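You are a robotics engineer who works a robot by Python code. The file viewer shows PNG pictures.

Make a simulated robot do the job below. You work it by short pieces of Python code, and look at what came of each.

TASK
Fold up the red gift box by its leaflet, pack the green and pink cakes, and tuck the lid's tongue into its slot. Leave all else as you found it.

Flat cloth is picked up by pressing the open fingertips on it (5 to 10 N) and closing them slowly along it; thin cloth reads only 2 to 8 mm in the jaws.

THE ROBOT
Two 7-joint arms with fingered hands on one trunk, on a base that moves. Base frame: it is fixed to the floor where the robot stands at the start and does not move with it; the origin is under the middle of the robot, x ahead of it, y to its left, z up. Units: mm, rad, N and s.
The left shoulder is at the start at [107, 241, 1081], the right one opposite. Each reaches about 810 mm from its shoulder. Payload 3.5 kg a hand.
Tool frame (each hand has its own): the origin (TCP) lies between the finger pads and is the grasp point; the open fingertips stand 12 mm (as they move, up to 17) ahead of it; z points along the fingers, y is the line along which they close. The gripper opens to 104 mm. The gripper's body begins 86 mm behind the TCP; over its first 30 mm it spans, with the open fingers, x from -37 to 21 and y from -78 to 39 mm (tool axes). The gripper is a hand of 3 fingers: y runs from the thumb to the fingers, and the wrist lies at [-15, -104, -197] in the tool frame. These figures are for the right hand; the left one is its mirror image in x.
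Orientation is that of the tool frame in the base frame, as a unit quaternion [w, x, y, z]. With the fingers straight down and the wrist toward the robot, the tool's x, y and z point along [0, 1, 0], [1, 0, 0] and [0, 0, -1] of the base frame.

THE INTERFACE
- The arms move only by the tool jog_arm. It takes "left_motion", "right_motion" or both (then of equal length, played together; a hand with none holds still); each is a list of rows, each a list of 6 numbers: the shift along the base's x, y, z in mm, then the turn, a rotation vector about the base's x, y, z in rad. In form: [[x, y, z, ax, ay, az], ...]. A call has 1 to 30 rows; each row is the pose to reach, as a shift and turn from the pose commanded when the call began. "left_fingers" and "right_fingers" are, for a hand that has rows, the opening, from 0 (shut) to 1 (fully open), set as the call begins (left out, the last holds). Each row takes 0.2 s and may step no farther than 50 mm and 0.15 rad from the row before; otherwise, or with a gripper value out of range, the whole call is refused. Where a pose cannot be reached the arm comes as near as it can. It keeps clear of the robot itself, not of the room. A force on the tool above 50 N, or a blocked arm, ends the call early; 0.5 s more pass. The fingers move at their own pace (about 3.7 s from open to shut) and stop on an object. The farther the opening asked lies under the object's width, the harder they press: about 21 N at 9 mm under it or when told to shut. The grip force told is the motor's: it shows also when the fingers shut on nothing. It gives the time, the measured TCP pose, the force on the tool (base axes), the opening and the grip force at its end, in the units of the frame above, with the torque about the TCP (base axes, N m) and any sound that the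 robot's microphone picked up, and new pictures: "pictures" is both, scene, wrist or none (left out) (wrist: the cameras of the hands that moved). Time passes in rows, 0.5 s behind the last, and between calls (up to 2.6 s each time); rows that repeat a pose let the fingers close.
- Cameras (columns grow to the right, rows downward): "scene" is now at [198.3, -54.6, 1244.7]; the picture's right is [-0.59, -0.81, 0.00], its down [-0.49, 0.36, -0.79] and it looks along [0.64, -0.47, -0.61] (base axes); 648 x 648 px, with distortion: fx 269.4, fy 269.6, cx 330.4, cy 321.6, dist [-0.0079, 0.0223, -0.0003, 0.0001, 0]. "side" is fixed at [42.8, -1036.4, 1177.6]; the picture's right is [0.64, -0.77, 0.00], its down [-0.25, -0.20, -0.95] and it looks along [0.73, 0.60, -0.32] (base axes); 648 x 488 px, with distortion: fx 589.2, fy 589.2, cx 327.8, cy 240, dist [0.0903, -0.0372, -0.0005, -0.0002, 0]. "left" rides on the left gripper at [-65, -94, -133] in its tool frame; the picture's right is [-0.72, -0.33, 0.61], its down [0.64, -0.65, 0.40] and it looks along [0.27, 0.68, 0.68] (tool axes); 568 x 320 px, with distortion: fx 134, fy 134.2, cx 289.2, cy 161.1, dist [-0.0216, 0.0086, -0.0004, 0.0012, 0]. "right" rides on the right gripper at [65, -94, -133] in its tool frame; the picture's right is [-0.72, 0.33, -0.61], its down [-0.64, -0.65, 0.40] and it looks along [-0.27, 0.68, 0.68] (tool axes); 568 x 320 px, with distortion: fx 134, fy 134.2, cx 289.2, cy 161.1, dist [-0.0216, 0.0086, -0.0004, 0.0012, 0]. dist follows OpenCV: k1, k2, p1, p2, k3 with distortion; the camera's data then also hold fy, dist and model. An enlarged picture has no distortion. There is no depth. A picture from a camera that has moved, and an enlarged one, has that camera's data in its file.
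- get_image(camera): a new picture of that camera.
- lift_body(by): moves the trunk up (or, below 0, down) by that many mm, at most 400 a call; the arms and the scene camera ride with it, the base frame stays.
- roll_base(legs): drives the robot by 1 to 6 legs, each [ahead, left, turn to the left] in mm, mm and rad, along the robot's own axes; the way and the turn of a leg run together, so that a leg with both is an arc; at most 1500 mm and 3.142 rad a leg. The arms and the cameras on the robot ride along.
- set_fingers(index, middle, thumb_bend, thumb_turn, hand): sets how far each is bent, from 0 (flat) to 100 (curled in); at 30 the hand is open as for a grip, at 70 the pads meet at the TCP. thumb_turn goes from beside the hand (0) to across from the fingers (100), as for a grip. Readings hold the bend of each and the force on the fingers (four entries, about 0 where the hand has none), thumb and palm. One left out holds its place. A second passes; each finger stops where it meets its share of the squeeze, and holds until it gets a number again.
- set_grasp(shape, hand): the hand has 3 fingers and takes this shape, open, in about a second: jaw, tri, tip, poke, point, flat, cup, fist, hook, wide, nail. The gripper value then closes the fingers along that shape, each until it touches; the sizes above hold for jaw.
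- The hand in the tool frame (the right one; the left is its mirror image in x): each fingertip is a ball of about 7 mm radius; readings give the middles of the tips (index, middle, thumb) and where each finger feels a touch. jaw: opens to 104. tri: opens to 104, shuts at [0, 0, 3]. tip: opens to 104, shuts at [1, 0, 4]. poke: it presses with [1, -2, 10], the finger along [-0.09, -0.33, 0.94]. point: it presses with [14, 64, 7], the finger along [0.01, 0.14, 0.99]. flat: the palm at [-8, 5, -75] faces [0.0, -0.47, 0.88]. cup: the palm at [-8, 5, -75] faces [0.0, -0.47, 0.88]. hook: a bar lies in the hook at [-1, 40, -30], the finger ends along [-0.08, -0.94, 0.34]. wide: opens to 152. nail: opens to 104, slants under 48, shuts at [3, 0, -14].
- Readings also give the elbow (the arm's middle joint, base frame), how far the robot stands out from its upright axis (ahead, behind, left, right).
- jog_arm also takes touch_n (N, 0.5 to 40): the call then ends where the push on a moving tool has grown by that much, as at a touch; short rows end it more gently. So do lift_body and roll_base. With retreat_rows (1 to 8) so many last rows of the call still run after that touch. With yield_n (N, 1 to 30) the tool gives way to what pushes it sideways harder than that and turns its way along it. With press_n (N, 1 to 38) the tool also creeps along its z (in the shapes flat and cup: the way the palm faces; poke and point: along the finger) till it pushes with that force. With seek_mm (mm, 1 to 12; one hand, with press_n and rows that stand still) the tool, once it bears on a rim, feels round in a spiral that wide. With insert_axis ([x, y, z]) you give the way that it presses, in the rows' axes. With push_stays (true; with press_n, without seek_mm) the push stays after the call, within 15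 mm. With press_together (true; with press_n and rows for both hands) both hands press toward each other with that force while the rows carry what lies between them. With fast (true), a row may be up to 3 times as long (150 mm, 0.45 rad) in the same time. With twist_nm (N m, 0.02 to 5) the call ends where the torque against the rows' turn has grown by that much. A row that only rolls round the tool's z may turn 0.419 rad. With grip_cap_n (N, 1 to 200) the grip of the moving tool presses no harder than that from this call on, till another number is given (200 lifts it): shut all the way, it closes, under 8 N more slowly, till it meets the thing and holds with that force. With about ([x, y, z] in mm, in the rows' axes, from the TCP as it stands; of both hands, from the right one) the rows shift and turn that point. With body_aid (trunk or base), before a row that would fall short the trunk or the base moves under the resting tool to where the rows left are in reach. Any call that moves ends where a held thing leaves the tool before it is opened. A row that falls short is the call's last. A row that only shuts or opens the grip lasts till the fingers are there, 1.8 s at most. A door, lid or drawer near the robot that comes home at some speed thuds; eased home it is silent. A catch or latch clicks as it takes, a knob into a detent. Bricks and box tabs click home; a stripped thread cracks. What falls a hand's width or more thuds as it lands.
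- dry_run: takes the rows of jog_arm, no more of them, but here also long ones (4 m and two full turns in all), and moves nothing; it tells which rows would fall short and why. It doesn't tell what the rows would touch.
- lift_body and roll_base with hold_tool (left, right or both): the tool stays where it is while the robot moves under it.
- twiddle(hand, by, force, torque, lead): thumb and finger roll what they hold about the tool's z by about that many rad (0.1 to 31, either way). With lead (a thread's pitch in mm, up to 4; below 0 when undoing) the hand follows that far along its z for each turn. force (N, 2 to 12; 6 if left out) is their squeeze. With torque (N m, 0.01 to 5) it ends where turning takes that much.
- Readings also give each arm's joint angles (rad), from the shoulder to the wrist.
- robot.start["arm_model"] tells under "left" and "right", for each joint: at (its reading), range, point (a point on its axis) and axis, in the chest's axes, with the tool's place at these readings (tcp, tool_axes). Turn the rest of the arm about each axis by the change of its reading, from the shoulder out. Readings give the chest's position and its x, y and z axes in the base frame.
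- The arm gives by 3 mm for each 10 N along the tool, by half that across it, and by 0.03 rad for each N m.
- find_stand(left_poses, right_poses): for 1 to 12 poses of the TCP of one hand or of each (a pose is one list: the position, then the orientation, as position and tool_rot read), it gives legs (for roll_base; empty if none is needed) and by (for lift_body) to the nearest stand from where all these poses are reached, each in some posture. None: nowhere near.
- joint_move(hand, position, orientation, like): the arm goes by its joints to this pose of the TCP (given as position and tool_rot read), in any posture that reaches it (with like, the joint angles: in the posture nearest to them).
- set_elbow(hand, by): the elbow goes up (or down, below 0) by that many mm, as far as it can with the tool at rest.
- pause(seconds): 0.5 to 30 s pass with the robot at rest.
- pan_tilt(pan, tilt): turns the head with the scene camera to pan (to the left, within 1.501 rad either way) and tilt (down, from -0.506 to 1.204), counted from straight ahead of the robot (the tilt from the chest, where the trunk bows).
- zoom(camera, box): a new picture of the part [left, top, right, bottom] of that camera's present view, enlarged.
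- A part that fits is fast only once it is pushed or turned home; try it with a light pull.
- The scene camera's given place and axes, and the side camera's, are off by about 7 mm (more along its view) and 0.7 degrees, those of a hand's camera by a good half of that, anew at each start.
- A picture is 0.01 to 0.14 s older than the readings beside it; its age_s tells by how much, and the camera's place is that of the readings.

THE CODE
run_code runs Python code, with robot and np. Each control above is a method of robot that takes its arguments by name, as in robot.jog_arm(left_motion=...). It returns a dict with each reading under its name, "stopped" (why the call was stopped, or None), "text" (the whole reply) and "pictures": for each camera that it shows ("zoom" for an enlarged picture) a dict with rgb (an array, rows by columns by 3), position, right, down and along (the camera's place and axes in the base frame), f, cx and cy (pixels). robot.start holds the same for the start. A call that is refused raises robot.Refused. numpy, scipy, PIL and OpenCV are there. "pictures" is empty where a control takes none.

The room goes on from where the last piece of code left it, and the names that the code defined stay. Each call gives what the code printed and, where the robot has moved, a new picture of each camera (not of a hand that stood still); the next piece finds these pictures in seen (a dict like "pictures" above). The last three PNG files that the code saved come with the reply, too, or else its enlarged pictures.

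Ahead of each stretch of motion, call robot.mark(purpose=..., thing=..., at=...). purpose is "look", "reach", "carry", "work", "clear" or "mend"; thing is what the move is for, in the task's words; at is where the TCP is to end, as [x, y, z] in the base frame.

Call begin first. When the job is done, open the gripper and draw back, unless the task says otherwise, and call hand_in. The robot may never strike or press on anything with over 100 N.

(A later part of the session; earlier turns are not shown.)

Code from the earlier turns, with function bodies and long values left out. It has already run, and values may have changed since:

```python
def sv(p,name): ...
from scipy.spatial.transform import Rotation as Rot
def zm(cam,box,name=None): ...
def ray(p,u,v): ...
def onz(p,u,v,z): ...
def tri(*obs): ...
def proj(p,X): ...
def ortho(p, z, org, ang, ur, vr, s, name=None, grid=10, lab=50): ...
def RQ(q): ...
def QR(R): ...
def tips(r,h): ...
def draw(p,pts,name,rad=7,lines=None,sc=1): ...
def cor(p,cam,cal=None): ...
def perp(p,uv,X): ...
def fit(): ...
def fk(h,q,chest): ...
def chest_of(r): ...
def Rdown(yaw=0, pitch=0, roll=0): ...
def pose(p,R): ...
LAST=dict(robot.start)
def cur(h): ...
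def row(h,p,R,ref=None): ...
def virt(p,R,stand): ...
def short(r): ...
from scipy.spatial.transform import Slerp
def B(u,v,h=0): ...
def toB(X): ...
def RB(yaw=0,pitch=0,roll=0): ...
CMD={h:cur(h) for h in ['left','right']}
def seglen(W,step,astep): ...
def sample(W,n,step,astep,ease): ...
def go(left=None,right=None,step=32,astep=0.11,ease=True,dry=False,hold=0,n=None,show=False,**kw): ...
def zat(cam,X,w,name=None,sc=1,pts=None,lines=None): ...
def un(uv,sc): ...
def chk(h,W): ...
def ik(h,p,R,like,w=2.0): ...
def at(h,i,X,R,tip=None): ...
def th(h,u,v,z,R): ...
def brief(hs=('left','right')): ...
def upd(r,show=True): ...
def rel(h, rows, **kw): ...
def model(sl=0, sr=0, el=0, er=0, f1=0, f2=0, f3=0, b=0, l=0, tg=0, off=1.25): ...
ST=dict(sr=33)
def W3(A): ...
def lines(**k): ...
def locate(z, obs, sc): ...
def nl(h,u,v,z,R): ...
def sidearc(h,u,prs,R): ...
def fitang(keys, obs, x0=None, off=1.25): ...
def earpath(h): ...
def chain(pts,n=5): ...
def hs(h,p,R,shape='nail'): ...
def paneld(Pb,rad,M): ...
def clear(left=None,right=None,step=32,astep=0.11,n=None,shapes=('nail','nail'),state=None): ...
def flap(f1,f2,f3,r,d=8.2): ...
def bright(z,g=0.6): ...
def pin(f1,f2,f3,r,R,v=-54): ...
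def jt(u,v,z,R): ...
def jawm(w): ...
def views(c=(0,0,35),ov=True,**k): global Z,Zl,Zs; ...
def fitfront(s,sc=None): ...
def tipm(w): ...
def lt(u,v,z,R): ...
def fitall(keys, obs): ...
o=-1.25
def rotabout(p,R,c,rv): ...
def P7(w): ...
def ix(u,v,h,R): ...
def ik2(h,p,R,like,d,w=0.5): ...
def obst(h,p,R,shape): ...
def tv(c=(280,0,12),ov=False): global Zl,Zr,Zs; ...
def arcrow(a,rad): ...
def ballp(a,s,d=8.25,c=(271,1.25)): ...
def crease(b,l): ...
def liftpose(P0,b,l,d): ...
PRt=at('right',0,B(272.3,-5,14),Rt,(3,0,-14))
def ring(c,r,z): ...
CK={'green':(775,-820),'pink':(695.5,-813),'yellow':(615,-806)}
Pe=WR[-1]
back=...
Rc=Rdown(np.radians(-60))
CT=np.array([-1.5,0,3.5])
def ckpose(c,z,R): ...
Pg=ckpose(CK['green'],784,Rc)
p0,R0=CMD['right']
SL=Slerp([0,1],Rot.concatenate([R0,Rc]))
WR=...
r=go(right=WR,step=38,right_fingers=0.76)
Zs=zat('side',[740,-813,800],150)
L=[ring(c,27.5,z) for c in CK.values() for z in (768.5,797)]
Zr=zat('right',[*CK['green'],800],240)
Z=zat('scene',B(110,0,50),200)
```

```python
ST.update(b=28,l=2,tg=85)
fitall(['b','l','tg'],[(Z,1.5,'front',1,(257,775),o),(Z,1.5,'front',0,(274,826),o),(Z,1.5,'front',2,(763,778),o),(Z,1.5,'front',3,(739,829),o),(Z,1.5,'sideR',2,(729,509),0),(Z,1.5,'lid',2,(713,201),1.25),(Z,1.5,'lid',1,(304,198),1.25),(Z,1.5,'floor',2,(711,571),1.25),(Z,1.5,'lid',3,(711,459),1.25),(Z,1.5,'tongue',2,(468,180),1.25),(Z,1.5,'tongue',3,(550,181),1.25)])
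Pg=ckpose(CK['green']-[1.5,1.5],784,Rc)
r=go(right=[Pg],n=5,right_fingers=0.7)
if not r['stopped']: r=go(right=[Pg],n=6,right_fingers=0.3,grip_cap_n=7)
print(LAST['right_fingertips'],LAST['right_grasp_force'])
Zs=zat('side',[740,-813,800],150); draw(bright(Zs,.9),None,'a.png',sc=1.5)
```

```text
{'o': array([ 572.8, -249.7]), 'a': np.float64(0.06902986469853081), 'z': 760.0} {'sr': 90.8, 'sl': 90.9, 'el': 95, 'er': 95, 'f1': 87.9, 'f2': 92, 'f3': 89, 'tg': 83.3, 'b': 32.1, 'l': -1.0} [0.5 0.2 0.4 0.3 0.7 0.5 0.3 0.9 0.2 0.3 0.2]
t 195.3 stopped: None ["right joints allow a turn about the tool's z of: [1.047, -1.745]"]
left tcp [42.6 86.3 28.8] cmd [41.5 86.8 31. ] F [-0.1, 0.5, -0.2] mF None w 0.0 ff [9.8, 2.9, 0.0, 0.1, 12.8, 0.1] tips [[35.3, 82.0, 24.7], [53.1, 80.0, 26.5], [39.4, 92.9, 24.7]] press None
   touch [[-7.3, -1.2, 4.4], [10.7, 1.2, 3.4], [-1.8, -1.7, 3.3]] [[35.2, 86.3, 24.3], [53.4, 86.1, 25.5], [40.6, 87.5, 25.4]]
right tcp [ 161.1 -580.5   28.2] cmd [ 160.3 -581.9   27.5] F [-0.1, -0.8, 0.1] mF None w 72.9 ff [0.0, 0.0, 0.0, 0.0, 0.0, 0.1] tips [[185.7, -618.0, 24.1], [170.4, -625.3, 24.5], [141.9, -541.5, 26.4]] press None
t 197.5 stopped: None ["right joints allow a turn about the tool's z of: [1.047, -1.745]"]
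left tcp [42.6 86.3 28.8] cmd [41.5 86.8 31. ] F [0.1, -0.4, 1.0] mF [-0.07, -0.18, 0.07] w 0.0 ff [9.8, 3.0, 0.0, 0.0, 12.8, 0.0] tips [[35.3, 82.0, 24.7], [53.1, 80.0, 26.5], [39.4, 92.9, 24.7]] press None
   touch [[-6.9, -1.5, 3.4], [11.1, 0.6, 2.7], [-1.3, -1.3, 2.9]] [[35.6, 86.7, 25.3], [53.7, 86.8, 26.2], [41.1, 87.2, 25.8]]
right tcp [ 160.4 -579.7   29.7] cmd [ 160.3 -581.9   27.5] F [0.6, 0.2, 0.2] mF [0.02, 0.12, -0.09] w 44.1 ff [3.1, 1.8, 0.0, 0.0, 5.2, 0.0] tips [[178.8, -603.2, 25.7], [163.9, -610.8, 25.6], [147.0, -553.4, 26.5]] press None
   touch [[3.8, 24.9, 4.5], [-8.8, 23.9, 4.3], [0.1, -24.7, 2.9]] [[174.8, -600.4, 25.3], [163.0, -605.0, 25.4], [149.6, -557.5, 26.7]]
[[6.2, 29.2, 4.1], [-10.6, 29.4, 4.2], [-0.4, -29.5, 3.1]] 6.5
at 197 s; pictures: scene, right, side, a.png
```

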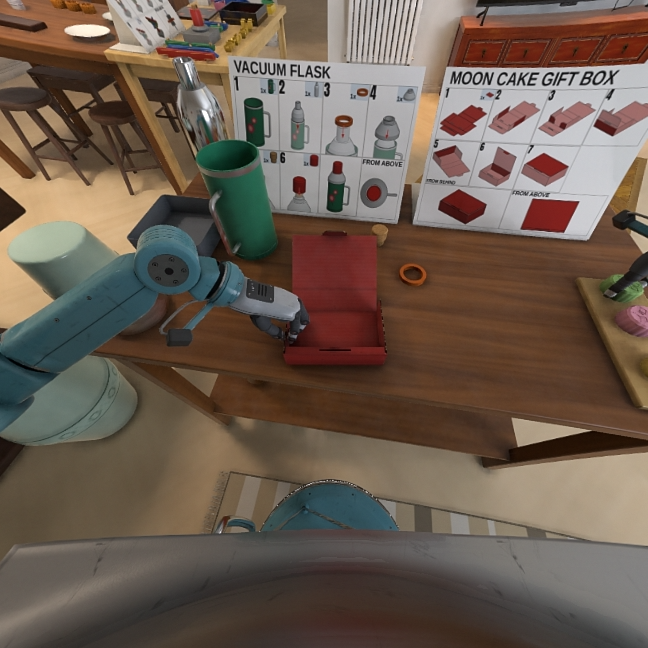

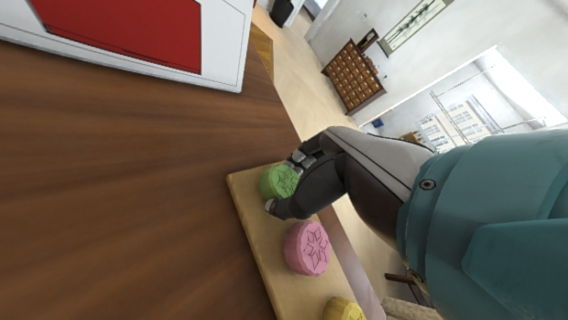

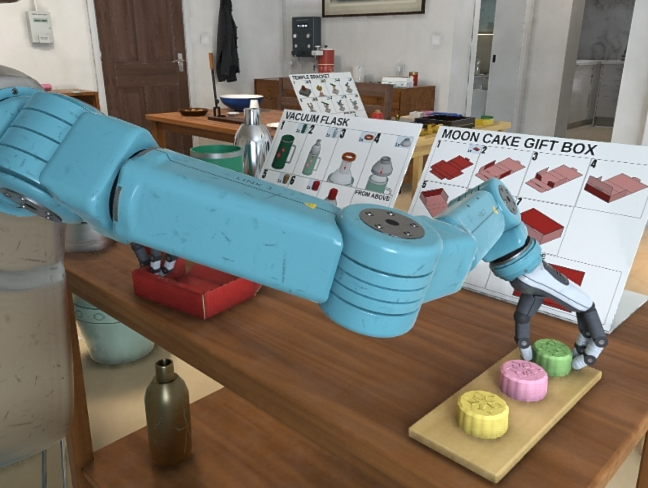

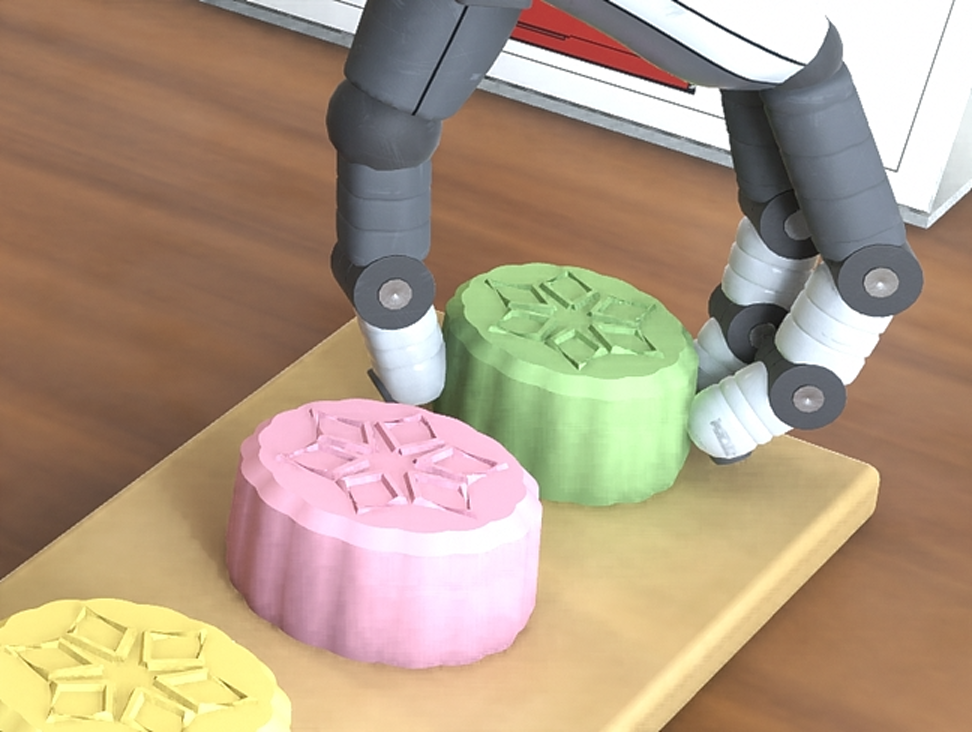

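```python
for v,yaw,roll in ((14,10,0),(14,20,0),(18,20,0),(18,30,0),(22,25,0),(-46,10,0),(-46,0,0)):
    Rp_=RB(yaw,0,roll); s=''
    for h in (17,45,75):
        w=ckpose(B(69,v),760+h,Rp_)
        (a,ra),(b,rb)=hs('left',*cur('left'),jawm(3)),hs('right',*w,jawm(66)); D=np.linalg.norm(a[:,None]-b[None],axis=2)-ra[:,None]-rb[None]
        d=paneld(toB(b),rb,model(**ST,off=0)); k=sorted(d,key=d.get)[:2]
        A=toB(a); m=np.abs(A[:,2]-h)<14+ra; ck=(np.linalg.norm(A[m,:2]-[69,v],axis=1)-ra[m]-28).min()
        s+=' | %d %s ck %d'%(round(D.min()),[(j,round(d[j])) for j in k],ck)
    print(v,yaw,s)
```

```text
14 10  | 16 [('floor', 6), ('back', 7)] ck 21 | 25 [('inner', 9), ('top', 9)] ck 0 | 30 [('inner', 25), ('top', 25)] ck 0
14 20  | 13 [('floor', 6), ('back', 7)] ck 21 | 22 [('inner', 11), ('top', 11)] ck 0 | 32 [('top', 25), ('inner', 25)] ck 0
18 20  | 10 [('floor', 6), ('back', 7)] ck 18 | 19 [('inner', 11), ('top', 11)] ck -3 | 31 [('top', 25), ('inner', 25)] ck -3
18 30  | 7 [('floor', 6), ('back', 7)] ck 18 | 16 [('inner', 14), ('top', 14)] ck -3 | 25 [('top', 27), ('inner', 27)] ck -3
22 25  | 6 [('floor', 6), ('back', 7)] ck 14 | 15 [('inner', 12), ('top', 12)] ck -6 | 27 [('inner', 26), ('top', 26)] ck -6
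-46 10  | 69 [('floor', 6), ('back', 7)] ck 81 | 77 [('inner', 9), ('top', 9)] ck 59 | 79 [('top', 25), ('inner', 25)] ck 59
-46 0  | 56 [('floor', 6), ('back', 7)] ck 81 | 73 [('inner', 9), ('top', 9)] ck 59 | 83 [('top', 24), ('inner', 24)] ck 59
at 197 s; pictures: none, as the robot has not moved
```

```python
Rp_=RB(10,0); SL=Slerp([0,1],Rot.concatenate([Rc,Rp_]))
P1=ckpose(B(68,11),777,Rp_)
WR=[(Pg[0]+[0,2,32],Rc),(Pg[0]+[-8,45,72],SL(.08)),(np.array([705,-540,872.]),SL(.6)),(ckpose(B(68,-90),855,Rp_)[0],SL(.93)),ckpose(B(68,-14),842,Rp_),ckpose(B(68,-2),812,Rp_),ckpose(B(68,7),786,Rp_)]
robot.mark(purpose='carry',thing='green cake',at=P1[0].tolist())
go(right=WR,dry=True,step=30)
r=go(right=WR,step=30,grip_cap_n=3.5,hold=2)
views(c=(60,0,20),ov=False); print(LAST['right_elbow'],LAST['right_joint angles'])
```

```text
23 rows every row is in reach
t 202.7 stopped: None ["right joints allow a turn about the tool's z of: [1.571, -4.189]"]
left tcp [42.6 86.3 28.7] cmd [41.5 86.8 31. ] F [-0.4, -0.6, -0.5] mF [0.1, -0.06, 0.23] w 0.0 ff [9.9, 3.0, 0.0, 0.1, 12.8, 0.0] tips [[35.3, 82.0, 24.6], [53.1, 80.0, 26.4], [39.4, 92.9, 24.6]] press None
   touch [[-7.8, -1.2, 4.2], [10.7, 1.9, 2.9], [-2.0, -2.6, 3.6]] [[34.7, 86.2, 24.4], [53.4, 85.5, 26.0], [40.3, 88.3, 24.9]]
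right tcp [66.8  9.  28.6] cmd [67.7  8.5 29.5] F [0.5, -0.1, -0.6] mF [-0.17, 0.43, -0.71] w 44.5 ff [1.7, 1.3, 0.1, 0.0, 3.2, 0.1] tips [[94.5, 20.1, 24.5], [97.6, 3.6, 24.4], [37.8, 3.5, 25.5]] press None
   touch [[4.5, 24.8, 4.3], [-8.5, 22.5, 3.6], [0.9, -24.7, 3.2]] [[90.4, 17.7, 24.3], [90.4, 4.5, 25.0], [42.3, 5.6, 25.4]]
[554.8, -547.1, 922.8] [1.234, 0.295, -1.347, 2.068, 0.431, -1.735, 1.321]
at 203 s; pictures: scene, right, side, a.png, b.png, c.png
```

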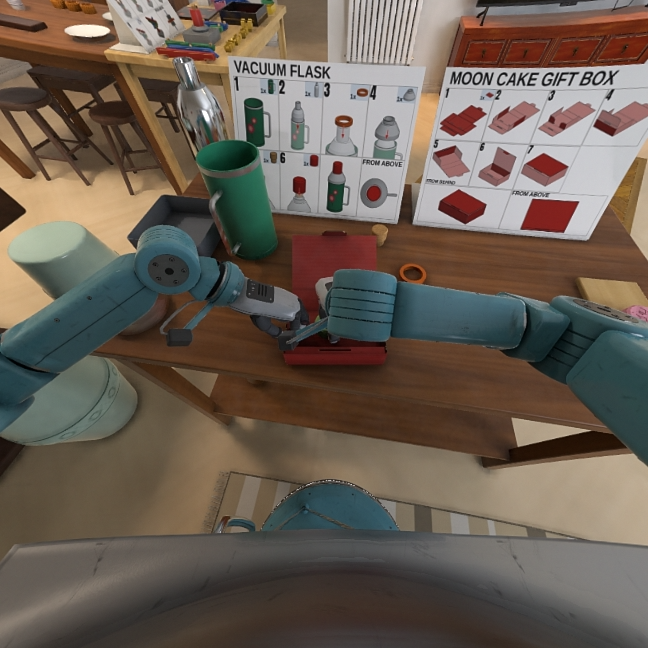

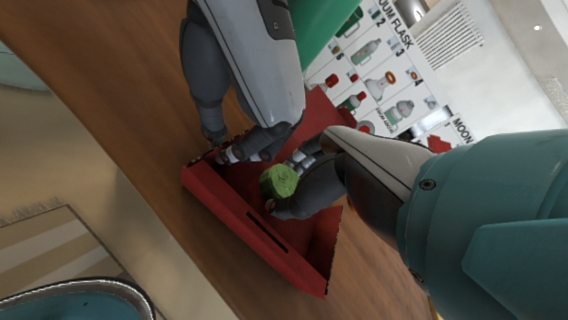

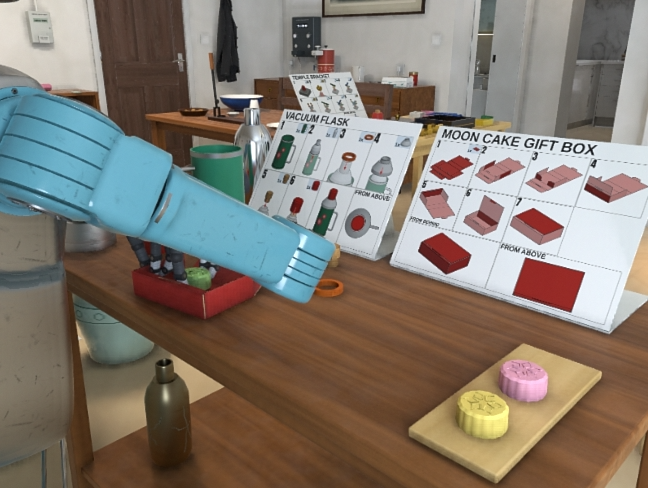

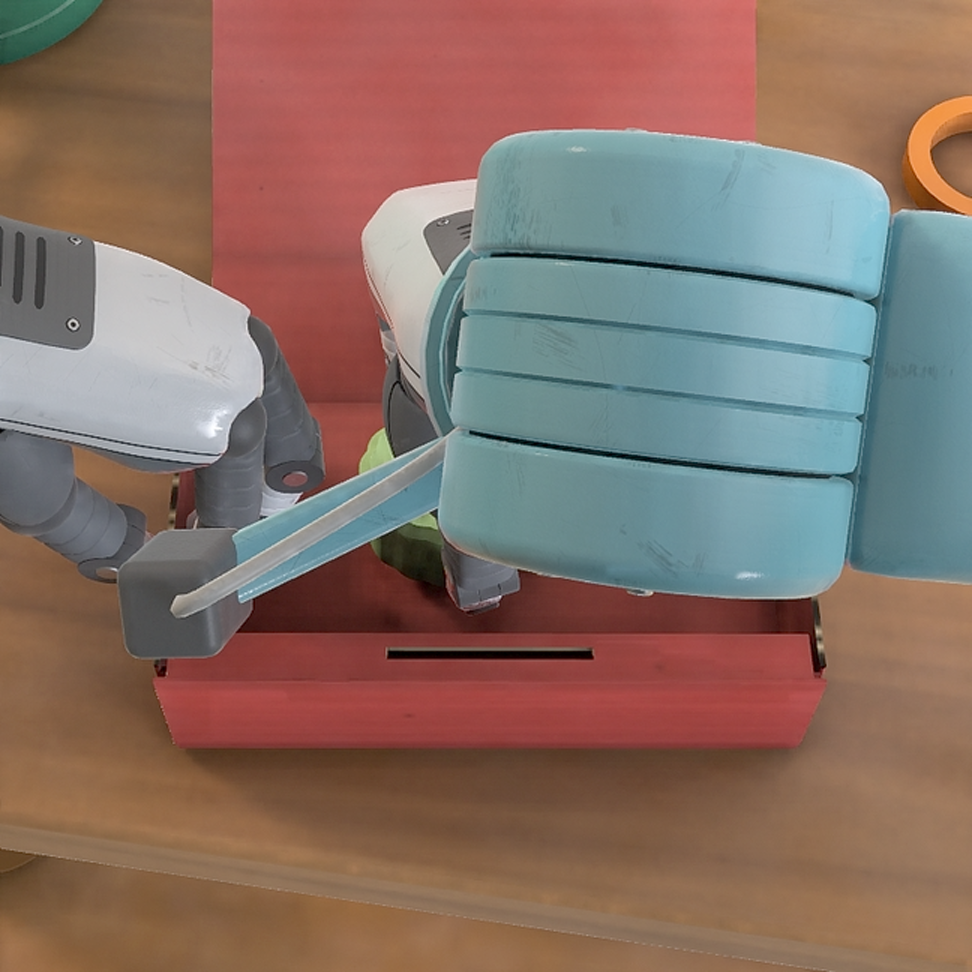

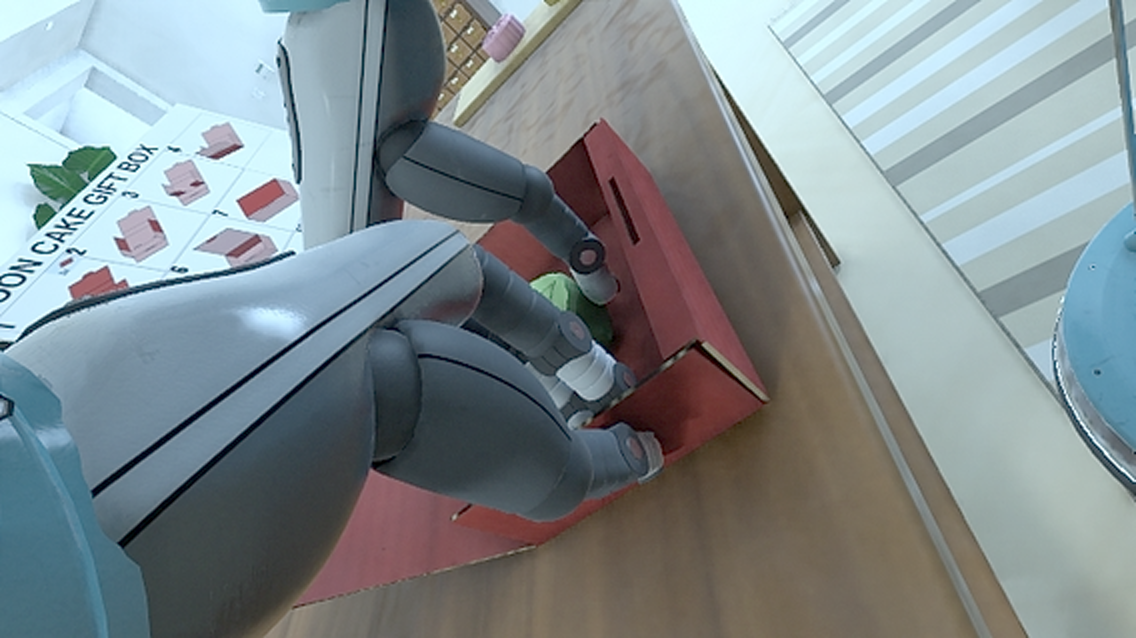

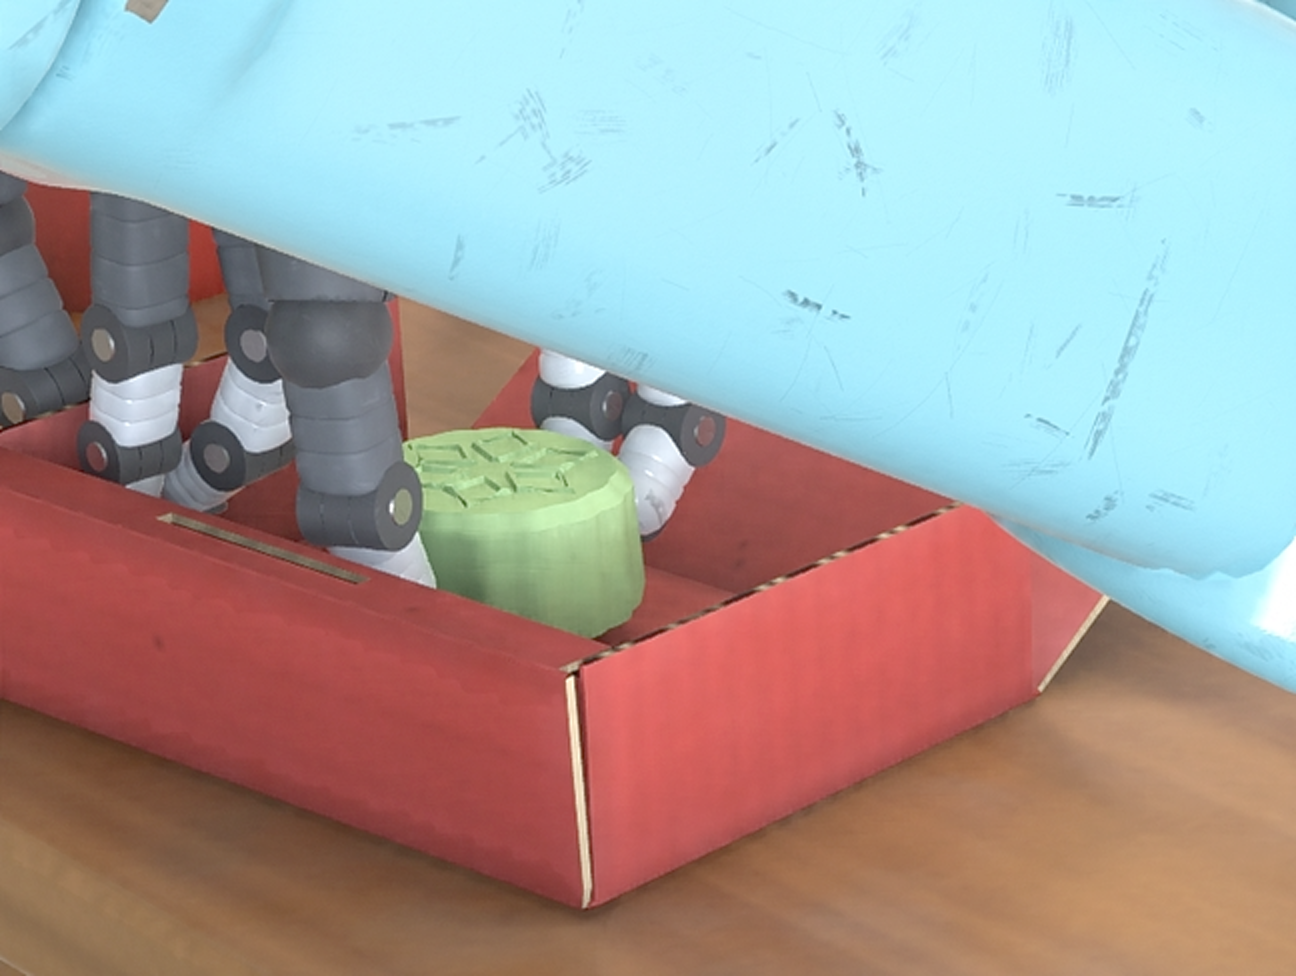

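```python
P1=ckpose(B(68,17),778,Rp_)
r=go(right=[ckpose(B(68,16),782,Rp_),P1],n=4,touch_n=2)
robot.mark(purpose='clear',thing='green cake',at=B(68,-10,85).tolist())
pp=CMD['right'][0]; CMD['right']=(pp,Rp_)
r=go(right=[(pp,Rp_)],n=1,right_fingers=0.64)
views(c=(60,0,20),ov=False); Zr=zat('right',B(68,17,20),160); draw(bright(Zr),None,'b.png',sc=2,lines=[ring(B(67,17.5),27.5,791)])
```

```text
t 204.1 stopped: None ["right joints allow a turn about the tool's z of: [0.873, -4.014]"]
left tcp [42.7 86.3 28.7] cmd [41.5 86.8 31. ] F [-1.1, -0.6, -0.3] mF None w 0.0 ff [9.8, 3.0, 0.0, 0.0, 12.8, 0.1] tips [[35.4, 81.9, 24.6], [53.2, 80.0, 26.4], [39.5, 92.8, 24.6]] press None
   touch [[-7.0, -1.2, 4.0], [11.1, 1.0, 3.0], [-2.2, -1.6, 2.6]] [[35.6, 86.3, 24.6], [53.8, 86.4, 25.8], [40.3, 87.4, 26.0]]
right tcp [66.  18.4 22.4] cmd [67.7 18.5 21.5] F [0.4, -0.5, -1.0] mF None w 44.9 ff [1.8, 1.3, 0.1, 0.0, 3.2, 0.1] tips [[93.7, 29.5, 18.3], [96.8, 12.9, 18.2], [35.3, 12.8, 19.2]] press None
   touch [[4.5, 25.2, 4.1], [-9.4, 23.3, 4.3], [-1.2, -23.7, 2.8]] [[90.1, 27.1, 18.3], [90.6, 13.1, 18.1], [42.9, 13.1, 19.6]]
t 205.3 stopped: None ["right joints allow a turn about the tool's z of: [0.873, -4.014]"]
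left tcp [42.6 86.3 28.5] cmd [41.5 86.8 31. ] F [1.7, -0.4, -0.2] mF [0.11, -0.37, -0.12] w 0.0 ff [9.8, 3.0, 0.0, 0.0, 12.8, 0.0] tips [[35.3, 82.0, 24.4], [53.1, 80.0, 26.2], [39.4, 92.9, 24.4]] press None
   touch [[-6.8, -1.9, 3.6], [11.5, 1.4, 3.5], [-2.0, -2.3, 3.2]] [[35.6, 87.1, 24.7], [54.2, 86.0, 25.2], [40.3, 88.1, 25.1]]
right tcp [66.1 18.1 22.8] cmd [67.7 18.5 21.5] F [-0.1, 0.4, 0.0] mF [0.14, -0.05, -0.28] w 66.7 ff [0.0, 0.1, 0.1, 0.0, 0.0, 0.1] tips [[104.7, 31.0, 18.6], [107.1, 14.2, 19.0], [25.8, 11.0, 19.7]] press None
at 205 s; pictures: scene, right, side, a.png, c.png, b.png
```

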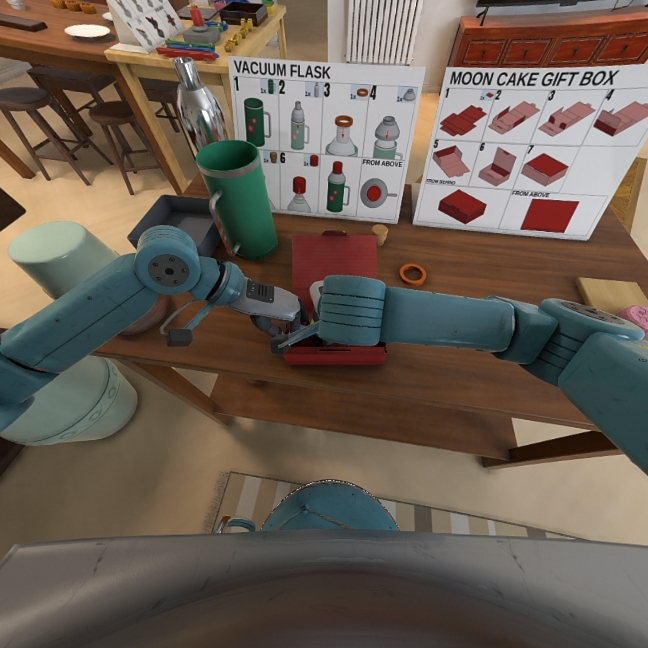

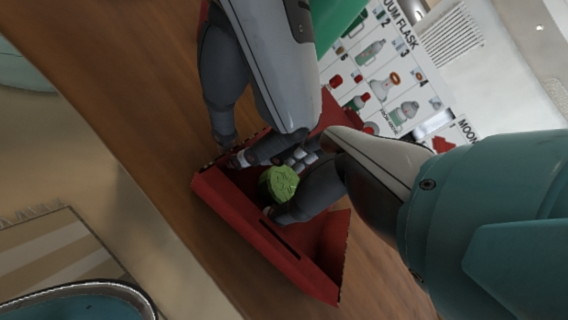

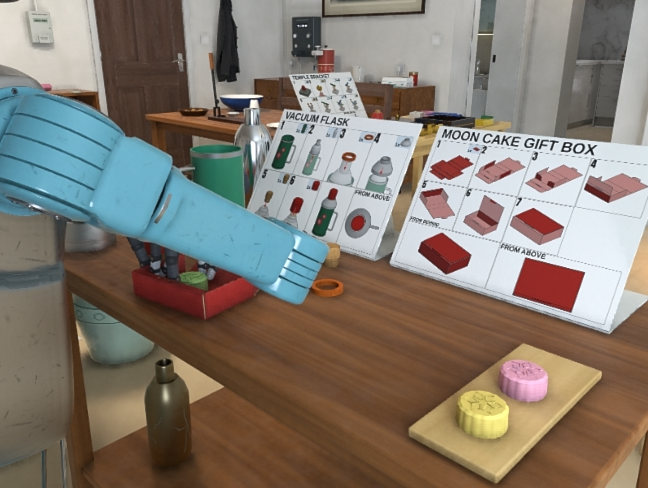

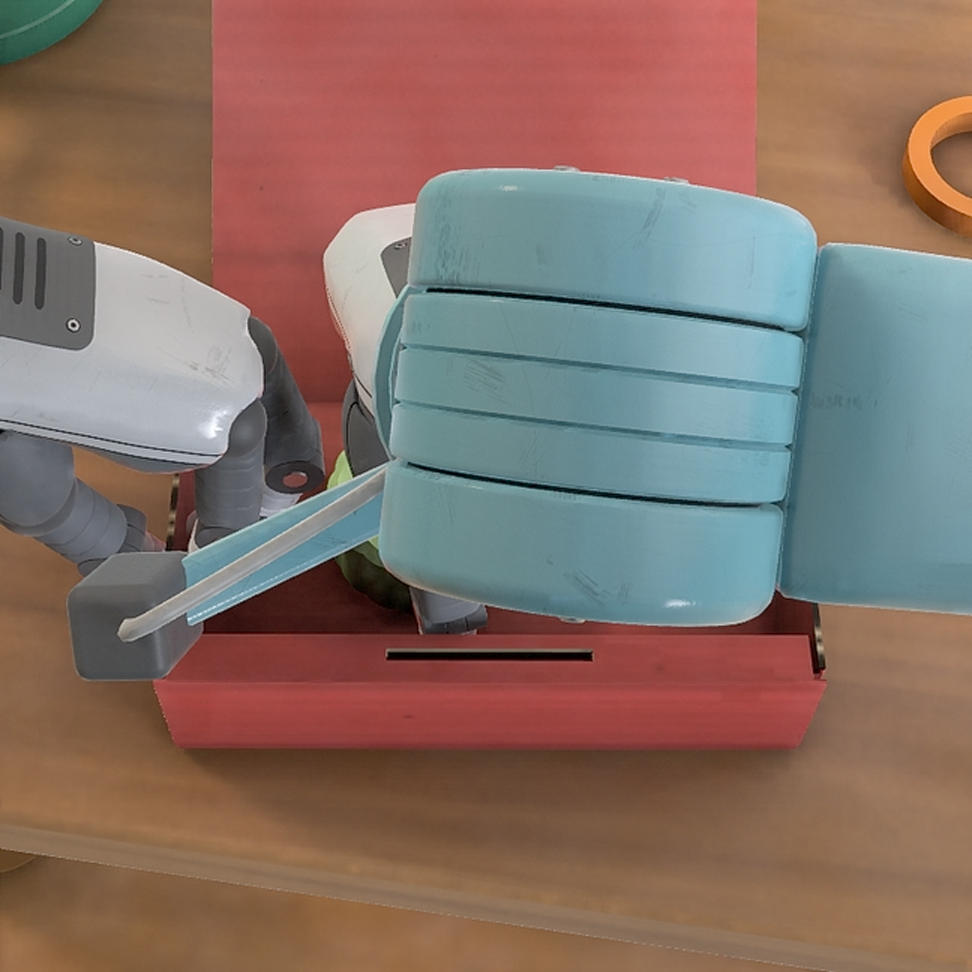

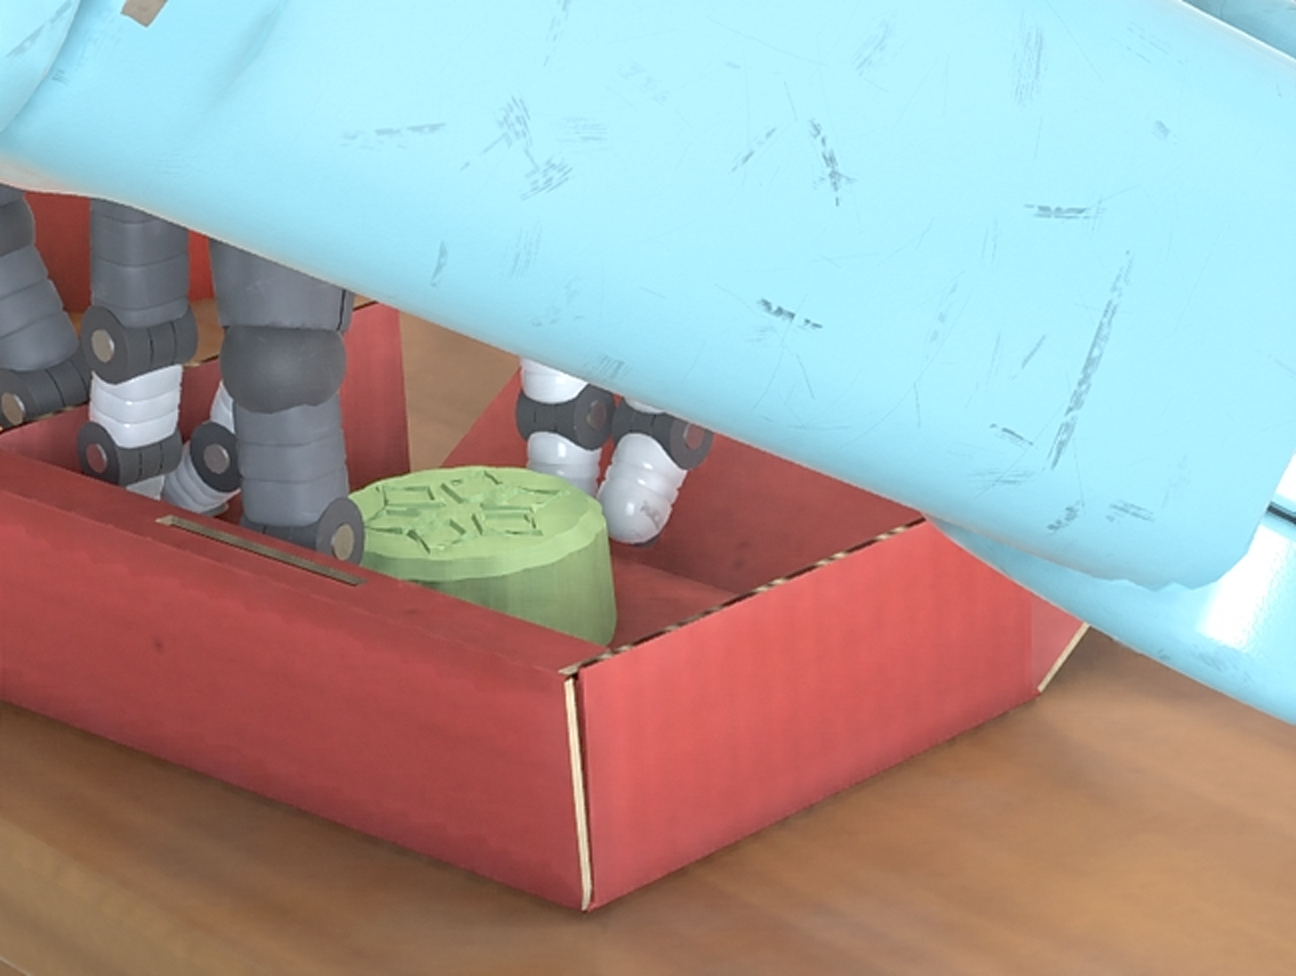

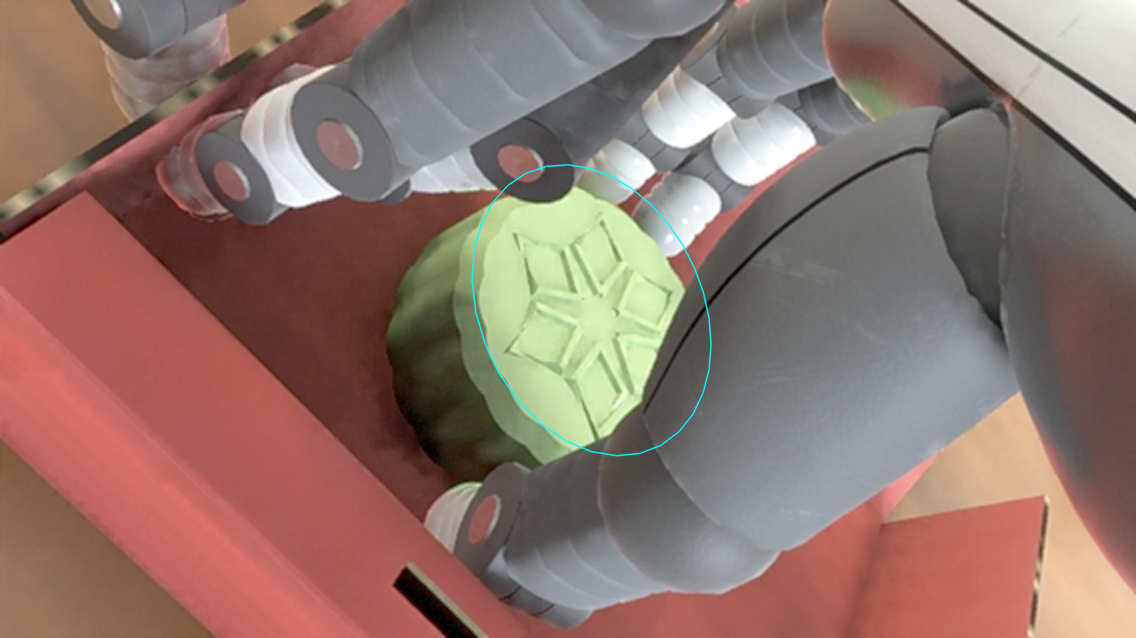

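```python
Rc=Rdown(np.radians(-65)); Pp=ckpose(CK['pink']-[1.5,2],783,Rc); SL=Slerp([0,1],Rot.concatenate([Rp_,Rc]))
robot.mark(purpose='reach',thing='pink cake',at=Pp[0].tolist())
WR=[(B(69,15,48),Rp_),(B(69,-5,80),SL(.02)),(B(70,-90,98),SL(.12)),(np.array([675,-580,868.]),SL(.62)),(Pp[0]+[-3,45,68],SL(.95)),(Pp[0]+[0,3,36],Rc),Pp]
go(right=WR,dry=True,step=32)
r=go(right=WR,step=32,right_fingers=0.68)
Zs=zat('side',[690,-813,800],150); draw(bright(Zs,.9),None,'a.png',sc=1.5)
print(cur('right')[0]-Pp[0])
if not r['stopped'] and max(LAST['right_finger forces'])<0.6:
    r=go(right=[Pp],n=6,right_fingers=0.36,grip_cap_n=3.5)
    print(LAST['right_fingertips'],LAST['right_grasp_force'])
    Zs=zat('side',[690,-813,800],150); draw(bright(Zs,.9),None,'b.png',sc=1.5)
Z=zat('scene',B(110,0,50),200); draw(bright(Z,.7),None,'c.png',sc=1.5,lines=lines())
```

```text
22 rows every row is in reach
t 210.1 stopped: None ["right joints allow a turn about the tool's z of: [1.92, -1.047]"]
left tcp [42.6 86.3 28.6] cmd [41.5 86.8 31. ] F [-0.1, 0.8, 0.0] mF None w 0.0 ff [9.2, 2.7, 0.0, 0.0, 11.7, 0.0] tips [[35.3, 82.0, 24.5], [52.5, 81.7, 26.2], [41.1, 93.4, 24.9]] press None
   touch [[-7.1, -0.3, 3.8], [11.3, 1.0, 2.4], [-1.9, -2.2, 2.7]] [[35.5, 85.4, 24.8], [53.9, 86.5, 26.3], [40.4, 88.0, 25.7]]
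right tcp [  82.3 -571.2   28.1] cmd [  83.1 -570.3   26.5] F [0.4, -0.1, 0.1] mF None w 72.2 ff [0.0, 0.1, 0.1, 0.0, 0.1, 0.0] tips [[103.2, -608.9, 23.2], [87.2, -614.6, 24.3], [66.8, -531.4, 24.8]] press None
[-0.8 -1.   1.6]
t 212.3 stopped: None ["right joints allow a turn about the tool's z of: [1.92, -1.047]"]
left tcp [42.7 86.3 28.6] cmd [41.5 86.8 31. ] F [-1.0, -0.5, -0.8] mF [0.12, -0.27, -0.01] w 0.0 ff [9.0, 2.6, 0.1, 0.1, 11.8, 0.0] tips [[35.4, 81.9, 24.5], [52.6, 81.7, 26.2], [41.2, 93.4, 24.9]] press None
   touch [[-7.3, -0.4, 4.4], [11.6, 1.5, 2.5], [-1.6, -2.1, 2.9]] [[35.4, 85.5, 24.2], [54.4, 86.0, 26.3], [40.8, 88.0, 25.5]]
right tcp [  82.3 -571.    28.2] cmd [  83.1 -570.3   26.5] F [-0.1, 0.2, 0.1] mF [-0.1, 0.18, -0.08] w 46.9 ff [2.0, 1.0, 0.1, 0.0, 3.0, 0.0] tips [[98.9, -597.4, 25.0], [82.0, -602.3, 24.6], [70.1, -539.5, 24.6]] press None
   touch [[4.6, 24.7, 3.6], [-8.7, 23.1, 3.7], [0.2, -27.4, 2.8]] [[95.5, -592.4, 24.7], [82.5, -595.7, 24.5], [72.7, -545.3, 25.3]]
[[6.0, 30.6, 3.3], [-11.5, 29.1, 3.7], [-0.1, -33.8, 3.5]] 3.8
at 212 s; pictures: scene, right, side, a.png, b.png, c.png
```

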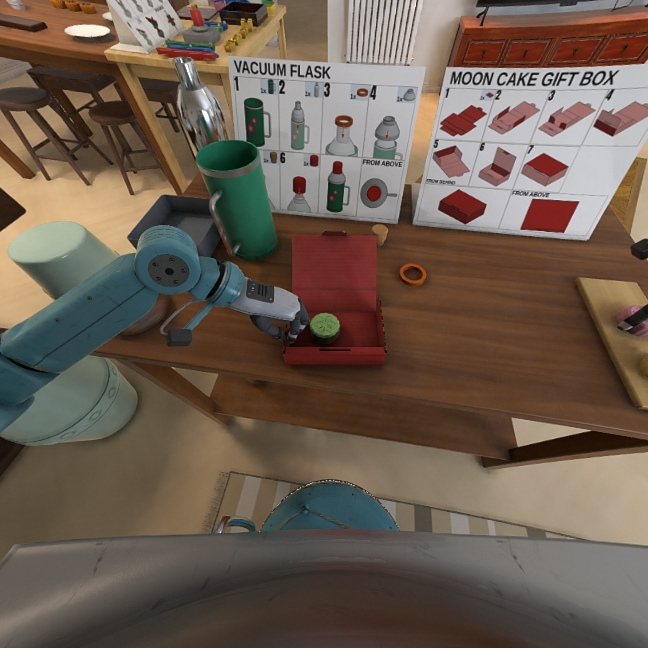

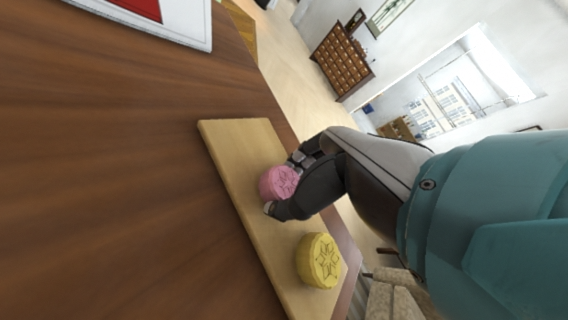

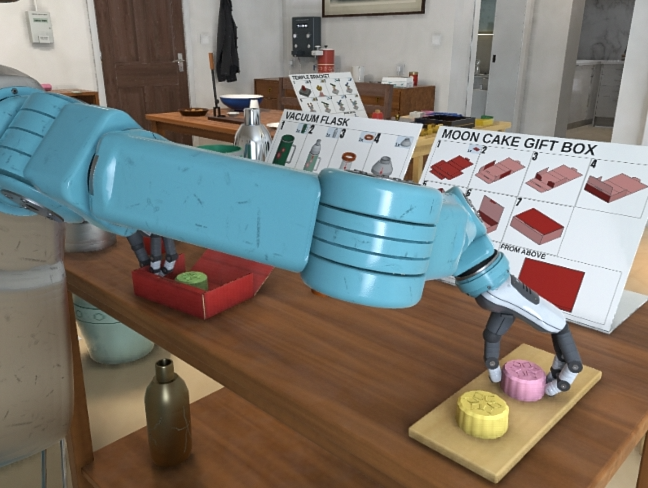

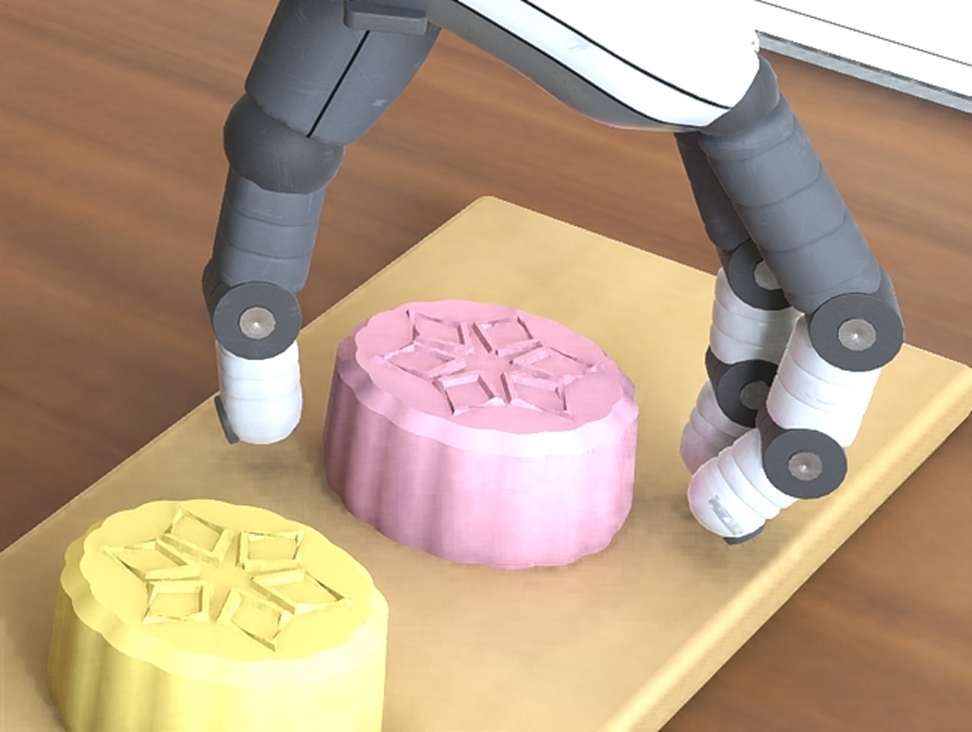

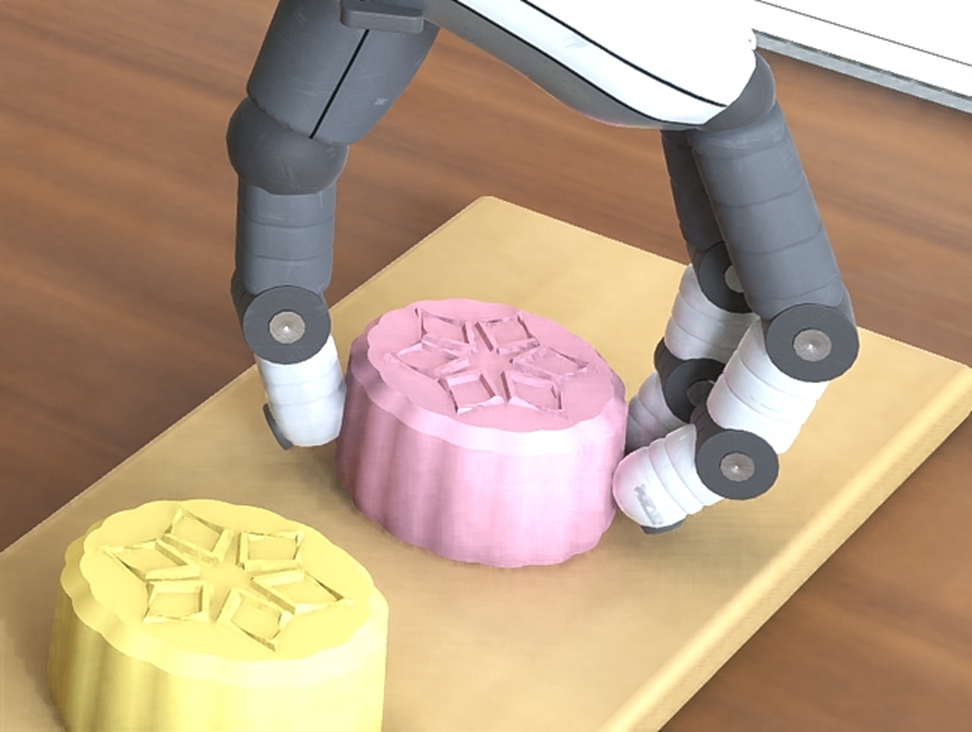

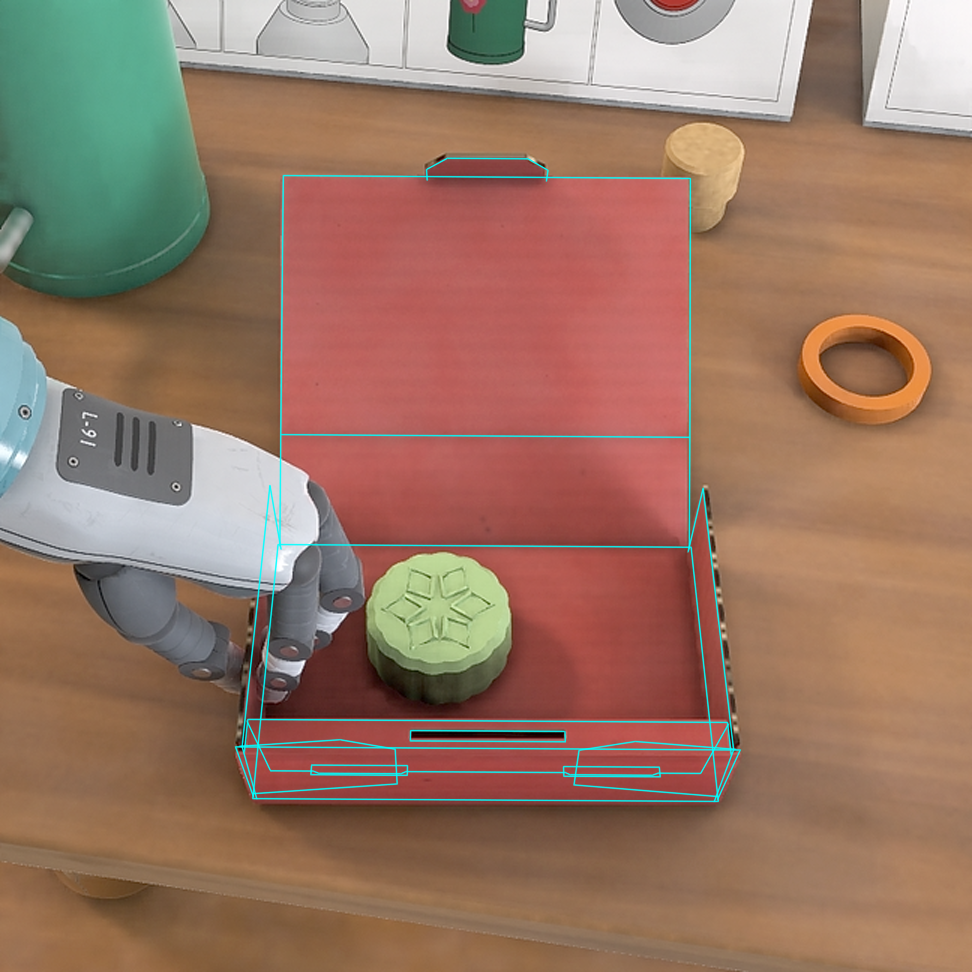

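```python
print(toB(onz(Z,*un((438,607),1.5),791)))
Rp_=RB(3,0); SL=Slerp([0,1],Rot.concatenate([Rc,Rp_]))
P2=ckpose(B(69,-47),776.5,Rp_)
WR=[(Pp[0]+[0,2,32],Rc),(Pp[0]+[-2,45,70],SL(.08)),(np.array([672,-560,866.]),SL(.6)),(ckpose(B(69,-130),852,Rp_)[0],SL(.93)),ckpose(B(69,-56),838,Rp_),ckpose(B(69,-47),815,Rp_),ckpose(B(69,-47),784,Rp_)]
robot.mark(purpose='carry',thing='pink cake',at=P2[0].tolist())
go(right=WR,dry=True,step=28)
r=go(right=WR,step=28)
if not r['stopped']:
    r=go(right=[P2],n=3,touch_n=2)
views(c=(60,0,20),ov=False); Zr=zat('right',B(68,-30,20),200); draw(bright(Zr),None,'b.png',sc=2); print(LAST['right_elbow'],LAST['right_joint angles'])
```

```text
[66.4 18.3 31. ]
23 rows every row is in reach
t 217.3 stopped: None ["right joints allow a turn about the tool's z of: [1.396, -4.363]"]
left tcp [42.5 86.2 28.6] cmd [41.5 86.8 31. ] F [0.7, -0.4, 0.3] mF None w 0.0 ff [9.1, 2.8, 0.0, 0.0, 11.7, 0.1] tips [[35.3, 81.9, 24.5], [52.5, 81.6, 26.2], [41.1, 93.3, 24.9]] press None
   touch [[-6.8, -0.7, 3.9], [11.3, 0.6, 2.9], [-2.3, -2.4, 3.1]] [[35.8, 85.8, 24.6], [53.9, 86.7, 25.8], [40.0, 88.1, 25.3]]
right tcp [ 69.8 -44.   26.4] cmd [ 68.9 -45.5  27.5] F [0.0, 0.4, -1.2] mF None w 45.3 ff [1.9, 0.6, 0.0, 0.0, 2.5, 0.0] tips [[98.1, -35.8, 21.8], [98.3, -53.4, 22.9], [37.0, -45.8, 22.9]] press None
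   touch [[6.2, 23.4, 4.2], [-8.7, 22.1, 4.2], [0.8, -26.0, 2.2]] [[92.9, -36.6, 22.2], [92.3, -51.6, 22.2], [43.8, -44.4, 24.2]]
t 218.2 stopped: None ["right joints allow a turn about the tool's z of: [1.396, -4.189]"]
left tcp [42.7 86.3 28.5] cmd [41.5 86.8 31. ] F [-0.2, 0.3, 0.4] mF None w 0.0 ff [9.1, 2.8, 0.1, 0.1, 11.8, 0.1] tips [[35.4, 81.9, 24.4], [52.6, 81.7, 26.1], [41.2, 93.4, 24.8]] press None
   touch [[-7.2, -1.0, 3.7], [11.3, 1.3, 3.2], [-2.0, -1.4, 2.7]] [[35.4, 86.1, 24.7], [54.1, 86.1, 25.4], [40.5, 87.2, 25.7]]
right tcp [ 69.2 -42.2  19.8] cmd [ 68.9 -45.5  20. ] F [-0.1, 1.1, -0.7] mF None w 45.3 ff [1.8, 0.6, 0.0, 0.0, 2.5, 0.0] tips [[97.5, -34.0, 15.2], [97.7, -51.6, 16.3], [36.4, -44.1, 16.3]] press None
   touch [[5.6, 23.1, 4.3], [-9.5, 22.0, 3.5], [-0.1, -25.9, 2.7]] [[92.1, -35.5, 15.5], [91.7, -50.6, 16.3], [43.4, -43.6, 17.1]]
[552.6, -593.4, 938.3] [1.293, 0.452, -1.426, 2.154, 0.471, -1.712, 1.48]
at 218 s; pictures: scene, right, side, a.png, c.png, b.png
```

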